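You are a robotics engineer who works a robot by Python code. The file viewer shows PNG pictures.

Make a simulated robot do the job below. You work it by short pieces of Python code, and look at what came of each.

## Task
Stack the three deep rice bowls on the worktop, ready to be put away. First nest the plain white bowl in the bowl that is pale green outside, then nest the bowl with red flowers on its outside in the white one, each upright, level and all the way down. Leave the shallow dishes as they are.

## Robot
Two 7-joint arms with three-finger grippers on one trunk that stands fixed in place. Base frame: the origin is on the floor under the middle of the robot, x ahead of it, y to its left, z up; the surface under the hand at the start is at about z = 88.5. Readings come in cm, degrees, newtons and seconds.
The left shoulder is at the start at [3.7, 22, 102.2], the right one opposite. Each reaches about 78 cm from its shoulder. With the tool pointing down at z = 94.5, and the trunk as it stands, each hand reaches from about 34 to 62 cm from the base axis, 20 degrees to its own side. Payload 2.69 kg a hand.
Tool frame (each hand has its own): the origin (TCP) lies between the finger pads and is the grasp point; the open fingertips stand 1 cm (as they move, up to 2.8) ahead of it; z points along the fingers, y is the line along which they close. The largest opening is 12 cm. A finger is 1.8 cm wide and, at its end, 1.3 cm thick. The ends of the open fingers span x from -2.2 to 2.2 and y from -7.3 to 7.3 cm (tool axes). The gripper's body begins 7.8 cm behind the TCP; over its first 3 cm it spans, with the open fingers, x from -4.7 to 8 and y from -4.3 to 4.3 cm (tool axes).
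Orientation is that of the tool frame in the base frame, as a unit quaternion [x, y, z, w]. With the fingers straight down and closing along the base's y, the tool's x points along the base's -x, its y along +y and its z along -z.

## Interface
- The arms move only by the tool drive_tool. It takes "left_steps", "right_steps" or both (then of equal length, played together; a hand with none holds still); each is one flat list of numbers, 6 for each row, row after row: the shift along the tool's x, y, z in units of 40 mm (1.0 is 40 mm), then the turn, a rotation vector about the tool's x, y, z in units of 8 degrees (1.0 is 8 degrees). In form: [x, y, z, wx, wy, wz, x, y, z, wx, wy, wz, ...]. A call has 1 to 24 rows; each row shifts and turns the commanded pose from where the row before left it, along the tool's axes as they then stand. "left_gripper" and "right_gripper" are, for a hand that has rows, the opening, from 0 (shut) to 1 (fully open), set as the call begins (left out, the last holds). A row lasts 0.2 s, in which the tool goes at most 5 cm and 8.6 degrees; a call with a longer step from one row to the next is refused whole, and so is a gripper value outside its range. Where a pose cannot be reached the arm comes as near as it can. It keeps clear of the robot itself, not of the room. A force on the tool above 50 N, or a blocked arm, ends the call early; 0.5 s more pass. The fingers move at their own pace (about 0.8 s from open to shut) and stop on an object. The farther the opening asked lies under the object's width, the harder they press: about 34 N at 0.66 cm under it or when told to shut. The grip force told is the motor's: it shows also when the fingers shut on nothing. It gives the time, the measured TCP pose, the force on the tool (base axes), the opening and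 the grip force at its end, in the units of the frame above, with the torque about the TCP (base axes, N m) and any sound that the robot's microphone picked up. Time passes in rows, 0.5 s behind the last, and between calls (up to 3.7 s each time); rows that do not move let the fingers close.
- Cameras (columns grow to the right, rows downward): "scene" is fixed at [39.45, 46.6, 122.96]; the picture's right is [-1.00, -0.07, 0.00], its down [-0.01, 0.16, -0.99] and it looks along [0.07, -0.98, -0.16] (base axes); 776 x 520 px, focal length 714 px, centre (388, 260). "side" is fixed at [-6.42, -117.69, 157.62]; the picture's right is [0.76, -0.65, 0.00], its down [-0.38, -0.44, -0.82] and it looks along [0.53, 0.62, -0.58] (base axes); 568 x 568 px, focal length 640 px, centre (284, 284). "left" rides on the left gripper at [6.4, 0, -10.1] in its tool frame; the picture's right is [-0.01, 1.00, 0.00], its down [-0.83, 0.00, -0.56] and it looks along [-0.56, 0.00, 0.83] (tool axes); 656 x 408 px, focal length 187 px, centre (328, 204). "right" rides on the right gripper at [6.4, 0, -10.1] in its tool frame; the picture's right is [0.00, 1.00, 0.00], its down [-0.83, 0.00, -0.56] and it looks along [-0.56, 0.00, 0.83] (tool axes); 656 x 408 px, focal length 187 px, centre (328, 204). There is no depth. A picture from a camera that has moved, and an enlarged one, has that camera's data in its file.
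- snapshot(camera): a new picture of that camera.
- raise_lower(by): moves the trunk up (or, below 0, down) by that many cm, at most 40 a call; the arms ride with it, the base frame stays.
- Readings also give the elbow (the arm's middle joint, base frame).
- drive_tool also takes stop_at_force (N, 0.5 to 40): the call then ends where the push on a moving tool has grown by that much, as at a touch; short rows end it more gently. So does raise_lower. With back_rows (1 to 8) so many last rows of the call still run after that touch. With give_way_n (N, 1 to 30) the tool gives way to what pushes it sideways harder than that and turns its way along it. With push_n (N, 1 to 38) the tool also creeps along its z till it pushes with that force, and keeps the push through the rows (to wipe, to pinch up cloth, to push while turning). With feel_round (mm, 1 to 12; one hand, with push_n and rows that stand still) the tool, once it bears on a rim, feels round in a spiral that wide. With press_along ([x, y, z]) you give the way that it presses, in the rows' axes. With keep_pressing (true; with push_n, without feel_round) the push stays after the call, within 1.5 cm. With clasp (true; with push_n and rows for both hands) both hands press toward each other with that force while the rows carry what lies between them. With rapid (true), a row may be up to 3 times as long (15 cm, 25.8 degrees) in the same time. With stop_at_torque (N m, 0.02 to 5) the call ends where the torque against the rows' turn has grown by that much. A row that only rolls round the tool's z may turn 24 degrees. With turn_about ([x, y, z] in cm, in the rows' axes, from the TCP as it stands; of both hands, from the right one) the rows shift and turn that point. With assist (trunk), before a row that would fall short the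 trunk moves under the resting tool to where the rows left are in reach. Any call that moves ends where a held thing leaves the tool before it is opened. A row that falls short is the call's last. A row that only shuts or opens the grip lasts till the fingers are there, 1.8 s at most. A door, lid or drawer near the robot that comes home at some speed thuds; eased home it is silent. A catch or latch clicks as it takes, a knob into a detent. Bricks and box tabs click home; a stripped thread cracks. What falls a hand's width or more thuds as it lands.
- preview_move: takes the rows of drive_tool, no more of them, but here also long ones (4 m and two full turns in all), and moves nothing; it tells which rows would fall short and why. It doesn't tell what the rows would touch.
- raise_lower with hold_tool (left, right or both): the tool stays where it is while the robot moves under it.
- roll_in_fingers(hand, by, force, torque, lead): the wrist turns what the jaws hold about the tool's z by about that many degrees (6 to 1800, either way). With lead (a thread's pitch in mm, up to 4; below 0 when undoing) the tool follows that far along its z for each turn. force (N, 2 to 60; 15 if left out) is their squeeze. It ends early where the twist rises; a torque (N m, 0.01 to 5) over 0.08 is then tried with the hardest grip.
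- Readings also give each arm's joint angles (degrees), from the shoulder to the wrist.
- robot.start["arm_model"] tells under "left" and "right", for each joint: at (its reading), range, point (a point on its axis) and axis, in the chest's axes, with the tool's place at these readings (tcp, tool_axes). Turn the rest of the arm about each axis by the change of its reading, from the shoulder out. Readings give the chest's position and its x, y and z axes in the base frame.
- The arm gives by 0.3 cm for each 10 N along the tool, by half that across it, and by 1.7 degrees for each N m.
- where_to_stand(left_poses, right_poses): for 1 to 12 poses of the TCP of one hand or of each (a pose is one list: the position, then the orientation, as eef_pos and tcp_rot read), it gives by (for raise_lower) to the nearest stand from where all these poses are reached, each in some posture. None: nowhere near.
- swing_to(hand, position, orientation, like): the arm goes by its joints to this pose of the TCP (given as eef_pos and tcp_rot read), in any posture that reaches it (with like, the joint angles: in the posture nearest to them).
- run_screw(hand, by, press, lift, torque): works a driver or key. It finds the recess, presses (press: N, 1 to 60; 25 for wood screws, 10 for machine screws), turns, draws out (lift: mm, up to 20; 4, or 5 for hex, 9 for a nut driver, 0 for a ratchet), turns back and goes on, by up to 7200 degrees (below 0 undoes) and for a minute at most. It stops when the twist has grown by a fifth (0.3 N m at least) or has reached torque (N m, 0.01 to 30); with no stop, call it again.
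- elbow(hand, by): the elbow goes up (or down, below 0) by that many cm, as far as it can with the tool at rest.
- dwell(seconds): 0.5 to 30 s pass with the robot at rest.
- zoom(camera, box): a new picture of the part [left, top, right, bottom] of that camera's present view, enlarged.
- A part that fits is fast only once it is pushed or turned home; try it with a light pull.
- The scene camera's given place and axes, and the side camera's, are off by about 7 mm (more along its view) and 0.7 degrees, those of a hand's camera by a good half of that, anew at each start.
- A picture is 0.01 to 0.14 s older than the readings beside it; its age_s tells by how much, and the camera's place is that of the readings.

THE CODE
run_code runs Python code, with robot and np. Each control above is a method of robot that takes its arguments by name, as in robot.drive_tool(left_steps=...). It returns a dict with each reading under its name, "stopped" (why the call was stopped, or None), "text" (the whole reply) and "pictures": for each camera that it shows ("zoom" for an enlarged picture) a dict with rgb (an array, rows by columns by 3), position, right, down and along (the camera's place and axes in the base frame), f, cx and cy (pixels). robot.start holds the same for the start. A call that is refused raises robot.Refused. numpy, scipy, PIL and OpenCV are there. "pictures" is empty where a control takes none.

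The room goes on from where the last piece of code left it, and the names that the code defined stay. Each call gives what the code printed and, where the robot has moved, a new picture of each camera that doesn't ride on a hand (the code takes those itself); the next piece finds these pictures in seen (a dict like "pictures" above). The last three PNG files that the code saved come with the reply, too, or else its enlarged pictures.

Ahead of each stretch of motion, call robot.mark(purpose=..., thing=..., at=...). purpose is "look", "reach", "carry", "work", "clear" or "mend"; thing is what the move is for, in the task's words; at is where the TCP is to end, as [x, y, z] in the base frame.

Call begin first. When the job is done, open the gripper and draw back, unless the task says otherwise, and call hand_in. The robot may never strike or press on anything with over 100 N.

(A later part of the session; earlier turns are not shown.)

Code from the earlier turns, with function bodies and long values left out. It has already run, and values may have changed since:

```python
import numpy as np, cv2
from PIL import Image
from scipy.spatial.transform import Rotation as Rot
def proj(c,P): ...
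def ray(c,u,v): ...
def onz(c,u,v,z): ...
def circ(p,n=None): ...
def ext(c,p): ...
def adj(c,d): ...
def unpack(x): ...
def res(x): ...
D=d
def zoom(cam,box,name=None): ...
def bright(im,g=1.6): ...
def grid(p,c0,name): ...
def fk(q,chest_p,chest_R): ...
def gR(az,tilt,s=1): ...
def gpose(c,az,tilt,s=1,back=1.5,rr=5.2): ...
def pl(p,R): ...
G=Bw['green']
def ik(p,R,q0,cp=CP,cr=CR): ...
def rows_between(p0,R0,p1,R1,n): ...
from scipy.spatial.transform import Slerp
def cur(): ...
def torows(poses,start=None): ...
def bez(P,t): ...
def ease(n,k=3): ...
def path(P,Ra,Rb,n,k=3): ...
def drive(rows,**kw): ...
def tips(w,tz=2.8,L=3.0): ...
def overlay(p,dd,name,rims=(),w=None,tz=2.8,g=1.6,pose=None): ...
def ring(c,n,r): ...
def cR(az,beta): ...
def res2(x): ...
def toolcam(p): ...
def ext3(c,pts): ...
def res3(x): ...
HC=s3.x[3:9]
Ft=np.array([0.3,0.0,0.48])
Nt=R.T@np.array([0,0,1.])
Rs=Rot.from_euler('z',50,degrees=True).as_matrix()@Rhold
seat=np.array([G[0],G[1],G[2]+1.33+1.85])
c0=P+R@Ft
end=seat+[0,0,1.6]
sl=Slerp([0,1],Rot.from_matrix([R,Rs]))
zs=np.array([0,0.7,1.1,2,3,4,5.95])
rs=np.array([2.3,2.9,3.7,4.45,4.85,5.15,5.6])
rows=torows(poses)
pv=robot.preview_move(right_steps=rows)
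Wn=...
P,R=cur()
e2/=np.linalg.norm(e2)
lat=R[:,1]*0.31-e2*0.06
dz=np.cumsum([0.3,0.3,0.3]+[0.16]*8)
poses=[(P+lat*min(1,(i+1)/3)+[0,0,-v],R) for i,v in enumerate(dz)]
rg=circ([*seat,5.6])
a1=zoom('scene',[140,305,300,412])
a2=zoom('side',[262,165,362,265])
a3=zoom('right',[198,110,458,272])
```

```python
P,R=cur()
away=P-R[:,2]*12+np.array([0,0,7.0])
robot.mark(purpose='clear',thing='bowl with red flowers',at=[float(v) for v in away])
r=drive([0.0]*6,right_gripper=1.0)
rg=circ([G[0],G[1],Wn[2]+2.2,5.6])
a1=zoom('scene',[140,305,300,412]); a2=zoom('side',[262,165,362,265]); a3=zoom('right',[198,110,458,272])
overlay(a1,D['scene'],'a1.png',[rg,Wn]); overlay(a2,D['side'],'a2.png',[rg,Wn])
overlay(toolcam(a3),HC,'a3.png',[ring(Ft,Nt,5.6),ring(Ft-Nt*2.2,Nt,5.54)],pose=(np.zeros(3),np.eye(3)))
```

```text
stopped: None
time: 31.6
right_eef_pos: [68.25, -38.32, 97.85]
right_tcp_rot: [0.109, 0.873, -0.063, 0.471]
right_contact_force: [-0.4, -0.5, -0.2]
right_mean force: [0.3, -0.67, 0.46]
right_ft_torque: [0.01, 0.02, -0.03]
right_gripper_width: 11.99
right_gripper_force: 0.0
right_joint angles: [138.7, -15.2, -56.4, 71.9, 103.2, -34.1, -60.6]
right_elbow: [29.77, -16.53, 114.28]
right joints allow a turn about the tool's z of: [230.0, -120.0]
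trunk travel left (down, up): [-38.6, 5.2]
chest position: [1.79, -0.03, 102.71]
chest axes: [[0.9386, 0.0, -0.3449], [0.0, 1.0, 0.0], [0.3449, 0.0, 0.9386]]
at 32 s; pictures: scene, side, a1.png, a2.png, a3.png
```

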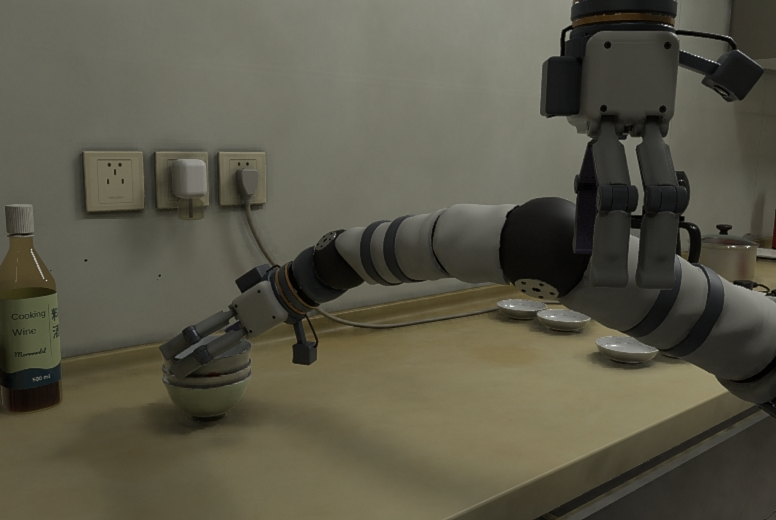

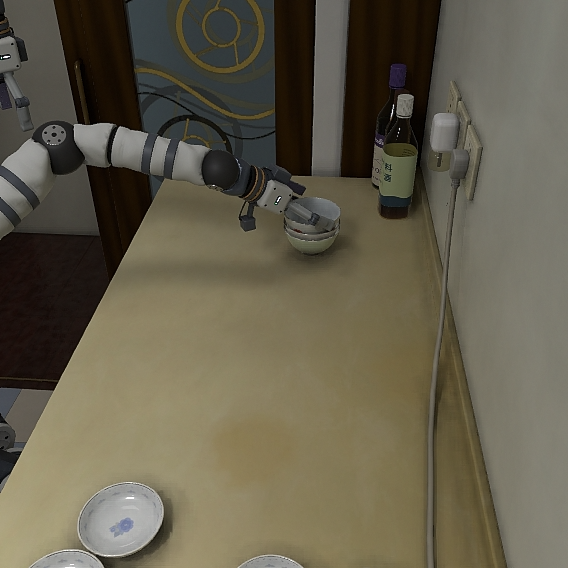

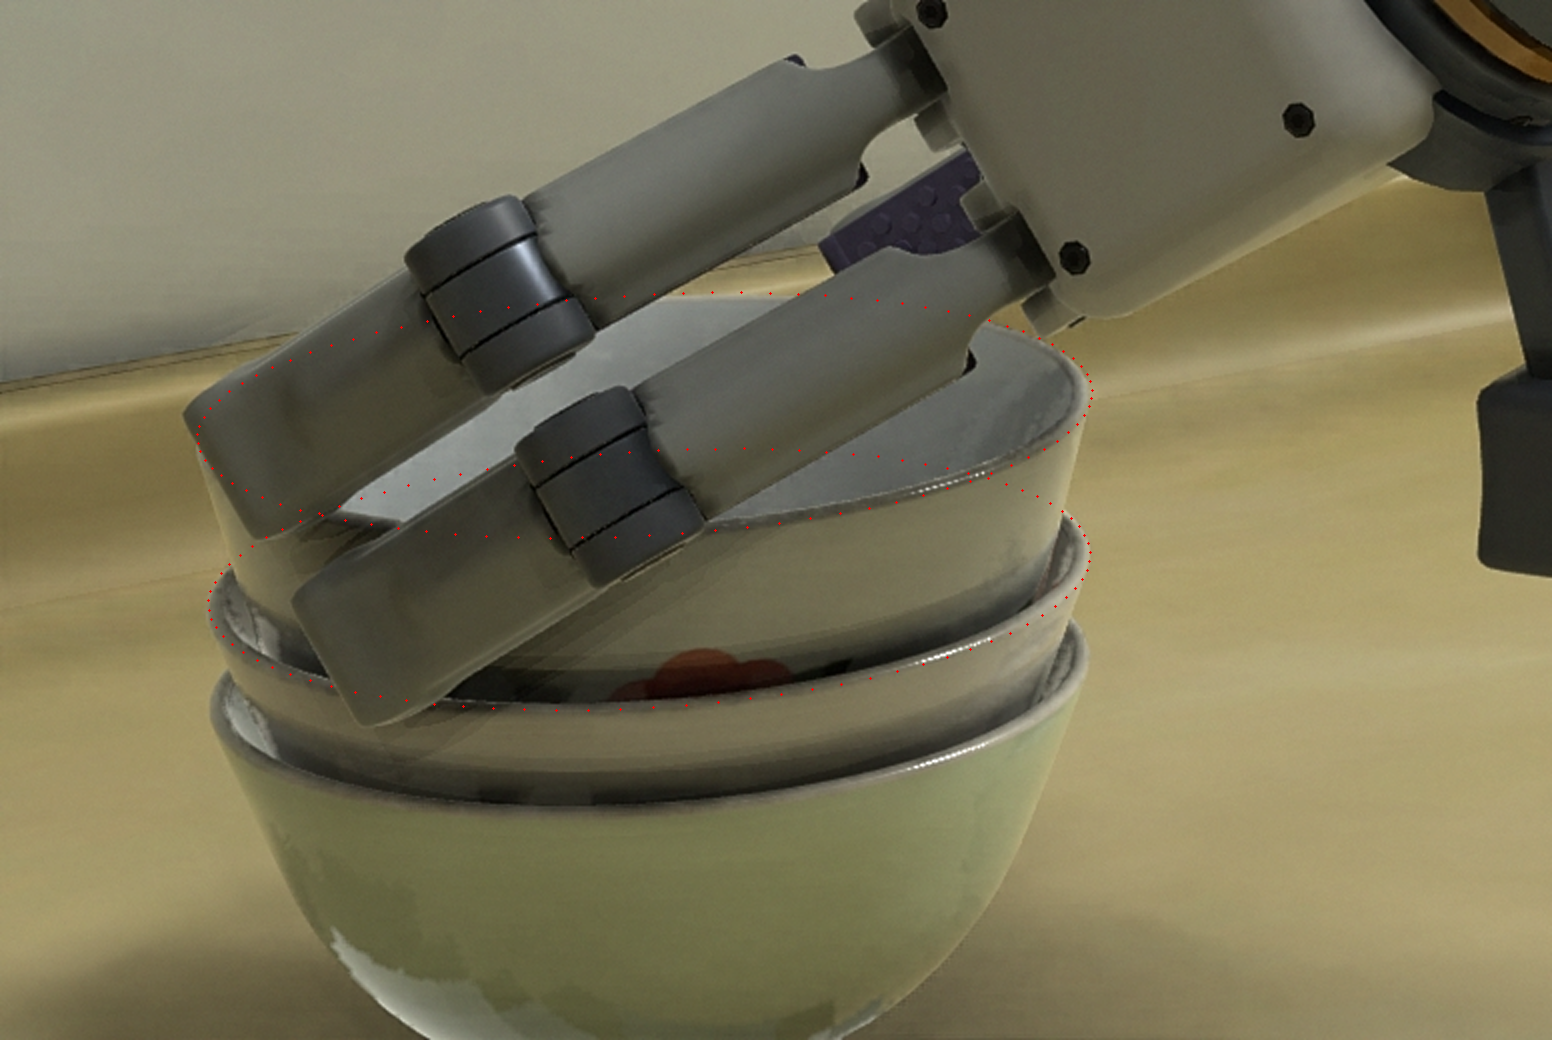

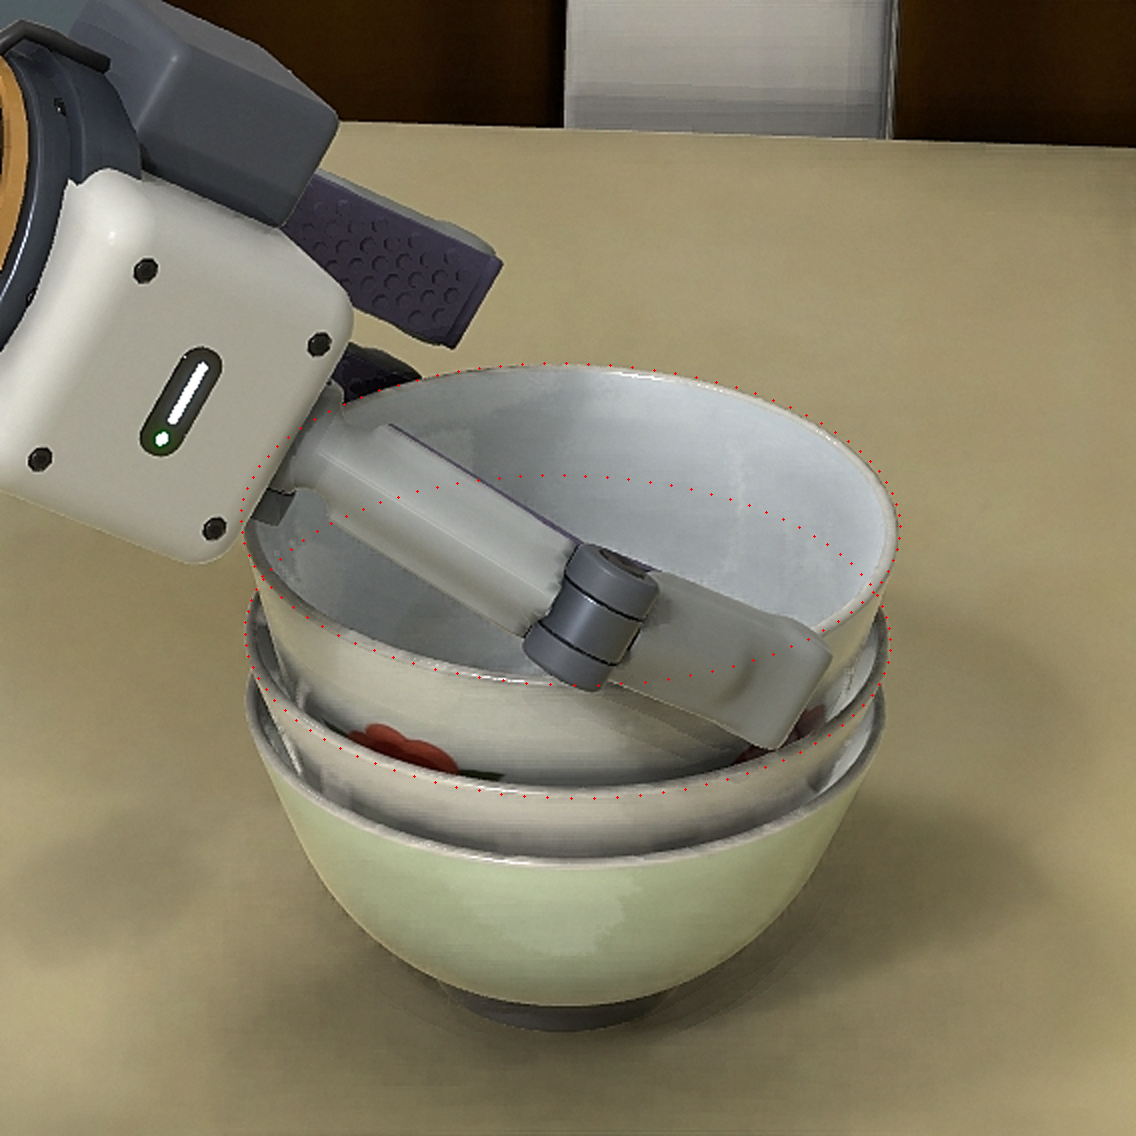

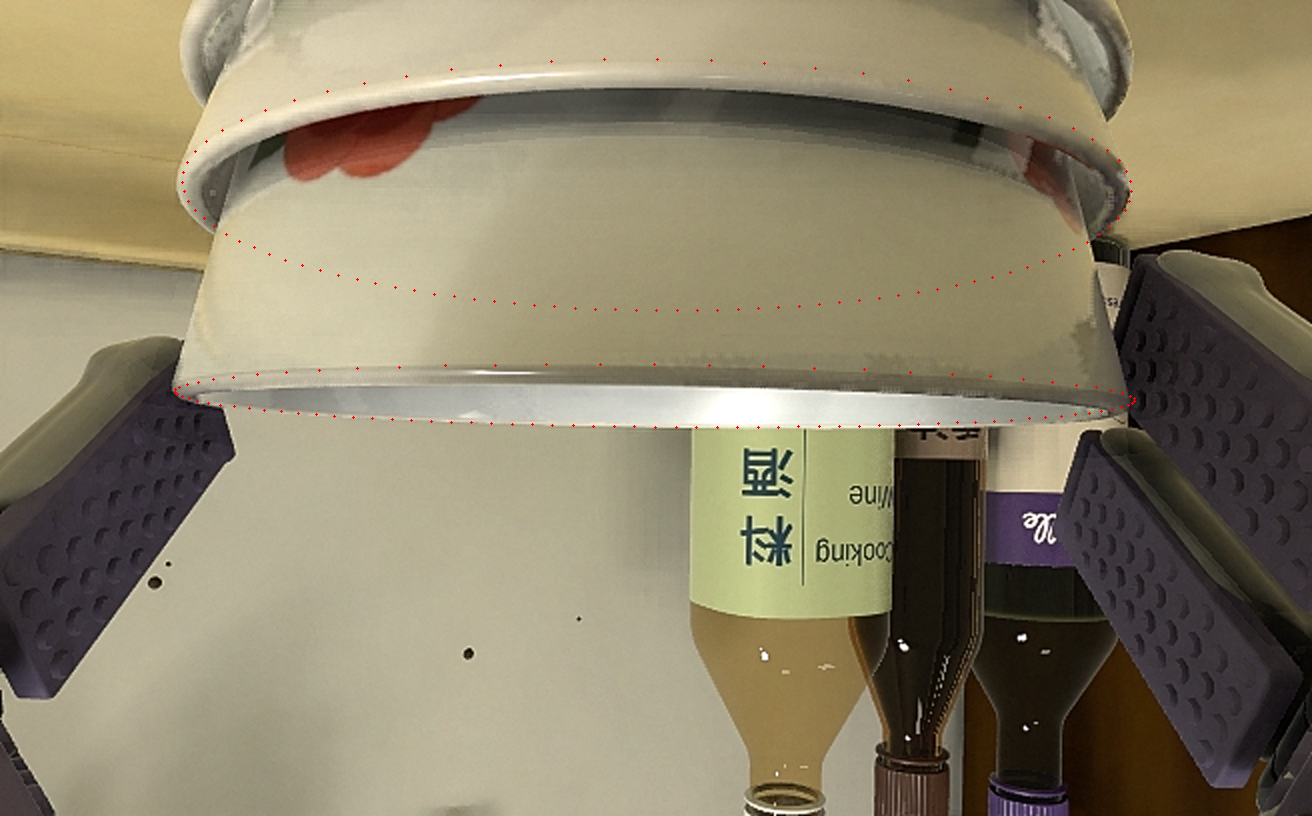

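```python
P,R=cur()
rows=torows(path([P,P-R[:,2]*5+[0,0,1.5],away],R,R,9,3))
pv=robot.preview_move(right_steps=rows); print(pv['text'])
if 'every row' in pv['text']:
    r=drive(rows)
    a1=zoom('scene',[140,325,280,425]); a2=zoom('side',[262,175,362,275])
    overlay(a1,D['scene'],'a1.png',[rg,Wn,G]); overlay(a2,D['side'],'a2.png',[rg,Wn,G])
    s_=robot.snapshot(camera='scene')['pictures']['scene']['rgb']; s0=robot.start['pictures']['scene']['rgb']
    Image.fromarray(bright(np.vstack([s0[190:430],s_[190:430]]),1.4)).resize((1552,960),Image.LANCZOS).save('cmp.png')
```

```text
rows 9 max step [2.83 0.  ]
every row is in reach
stopped: None
time: 33.8
right_eef_pos: [58.4, -35.8, 111.61]
right_tcp_rot: [0.108, 0.873, -0.063, 0.471]
right_contact_force: [0.2, 0.4, -0.1]
right_ft_torque: [0.01, 0.02, -0.02]
right_gripper_width: 11.99
right_gripper_force: 0.0
right_joint angles: [165.8, -22.7, -51.8, 89.9, 82.9, -40.7, -54.7]
right_elbow: [20.49, -12.89, 124.41]
right joints allow a turn about the tool's z of: [220.0, -120.0]
trunk travel left (down, up): [-38.6, 5.2]
chest position: [1.83, 0.01, 102.83]
chest axes: [[0.9398, 0.0, -0.3416], [0.0, 1.0, 0.0], [0.3416, 0.0, 0.9398]]
at 34 s; pictures: scene, side, a1.png, a2.png, cmp.png
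```

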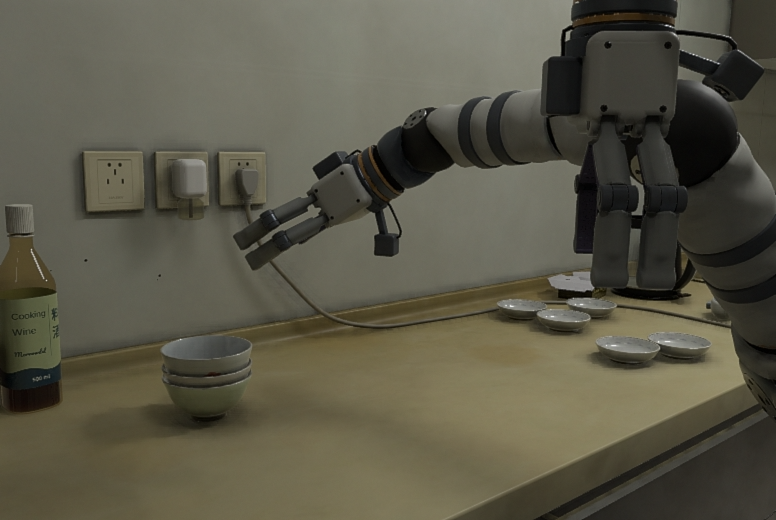

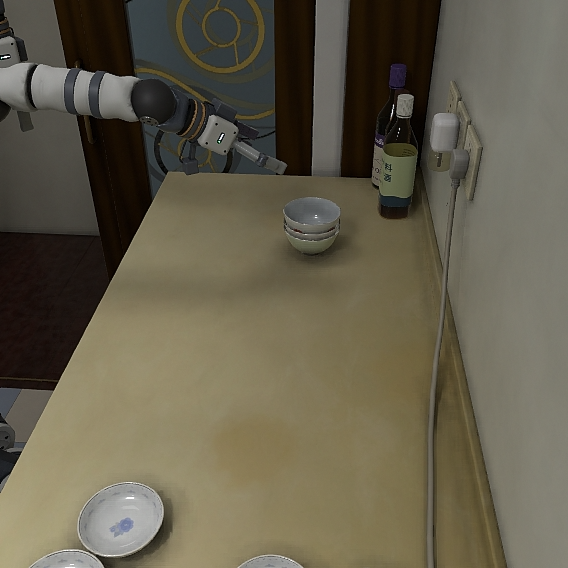

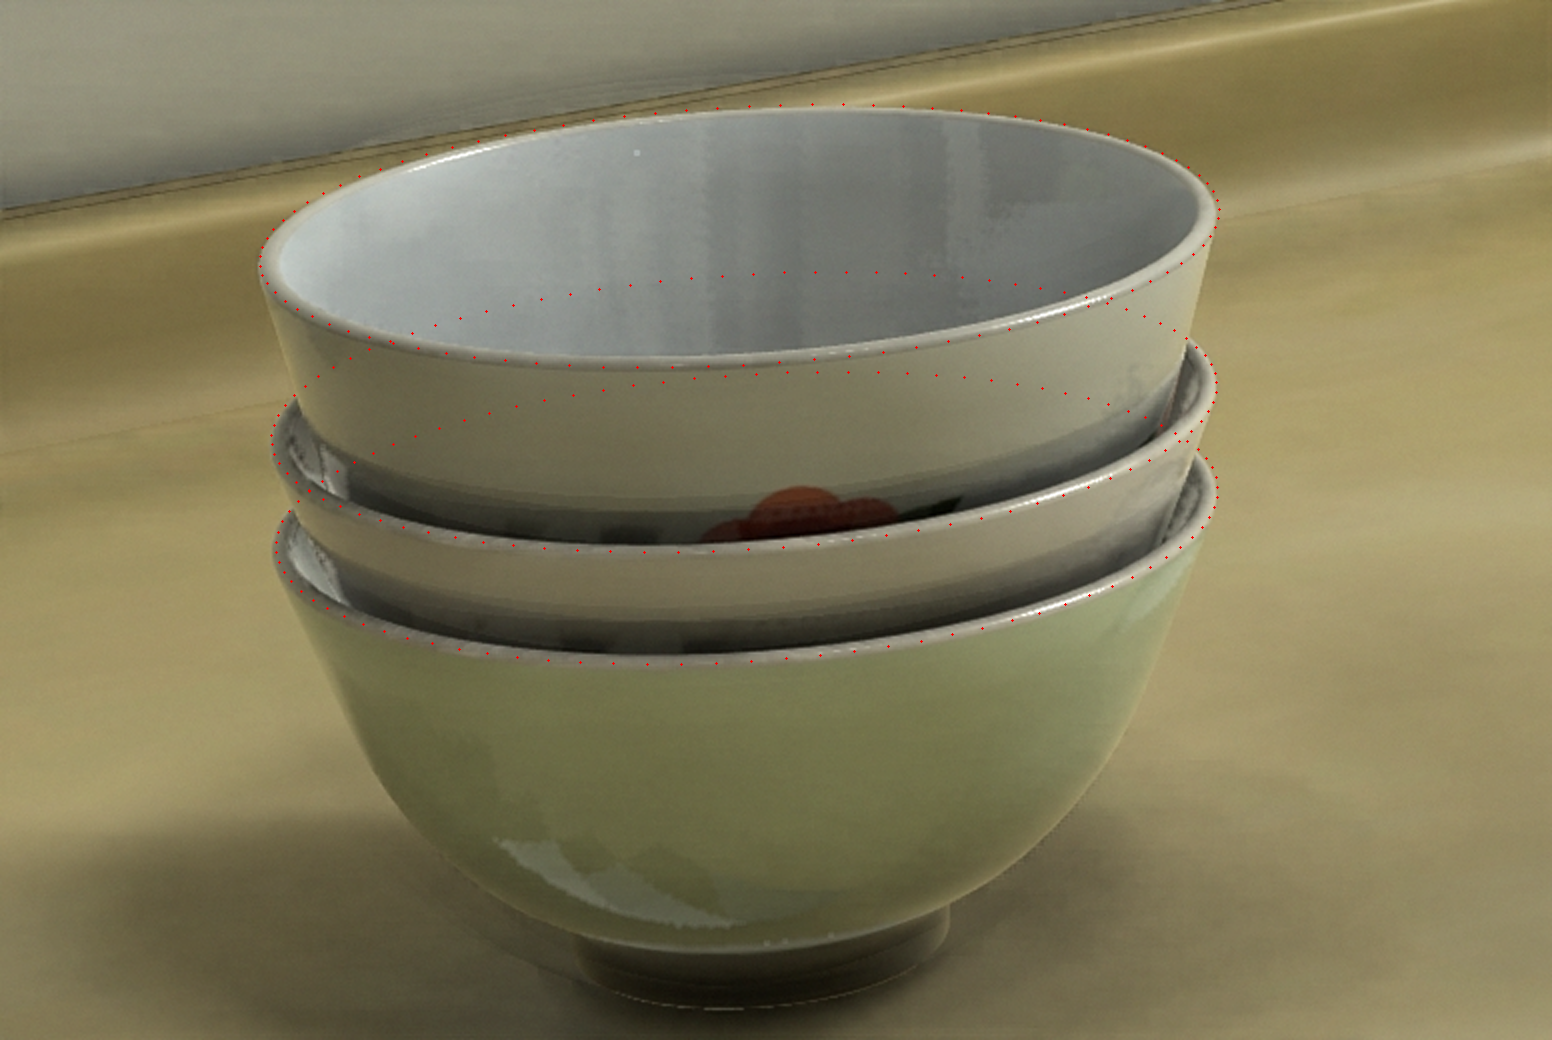

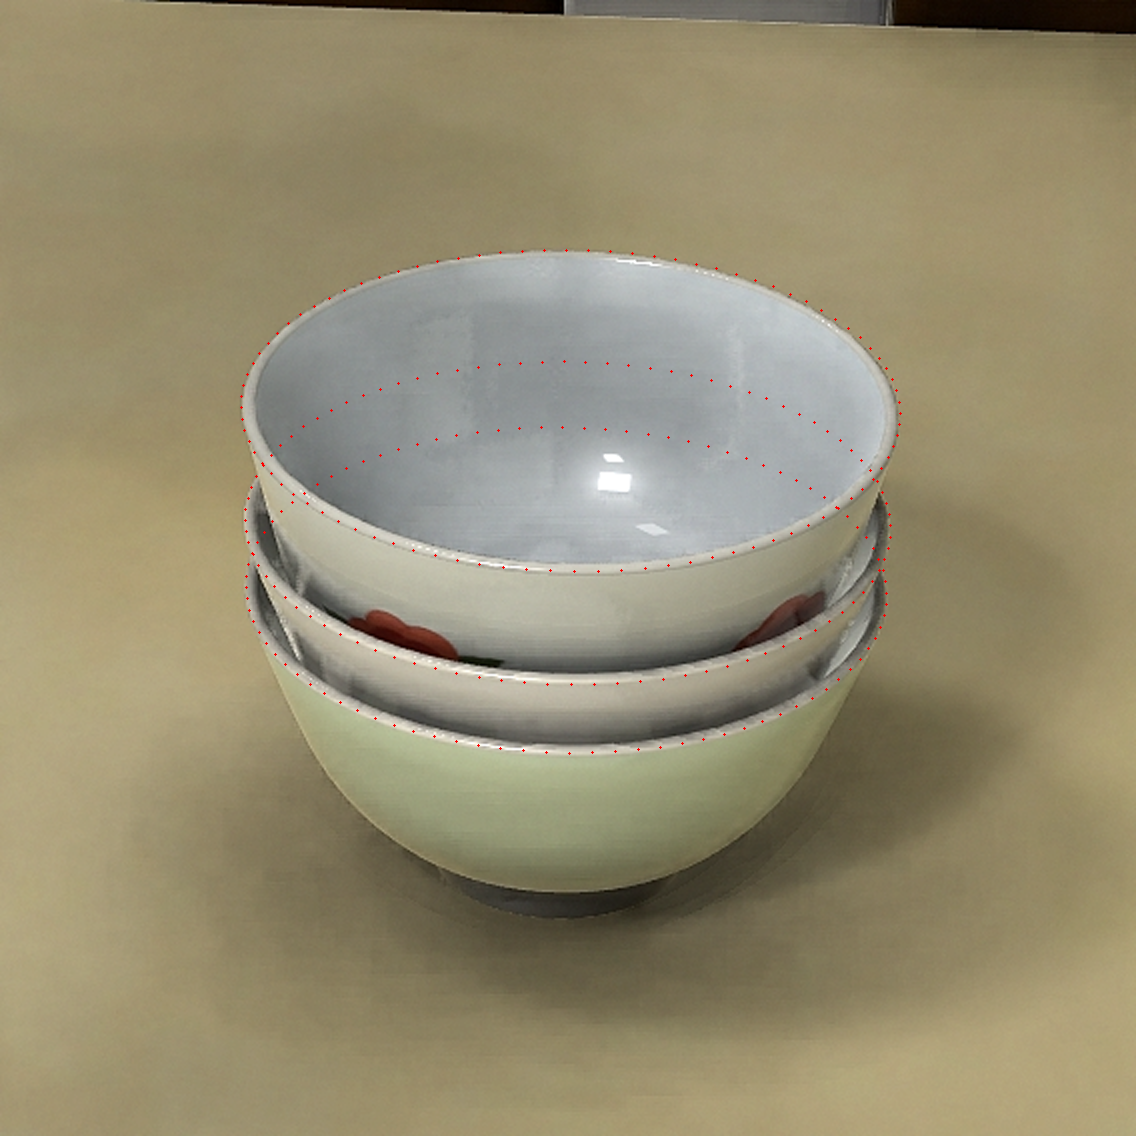

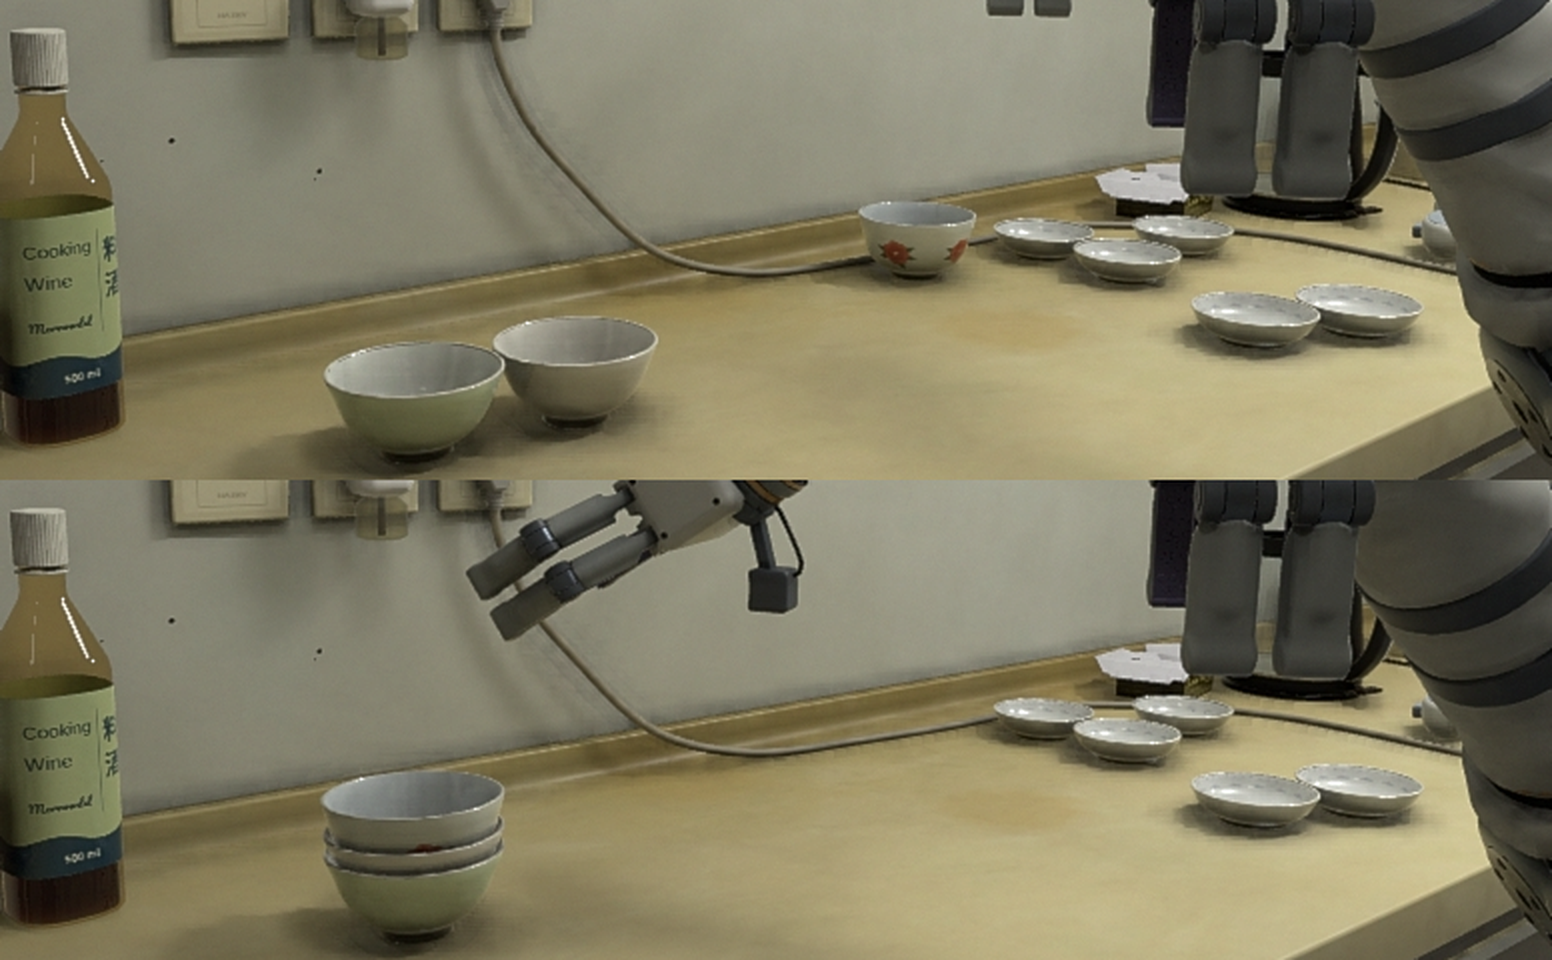

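Request:
hand_in()

```text
Handed in.
```

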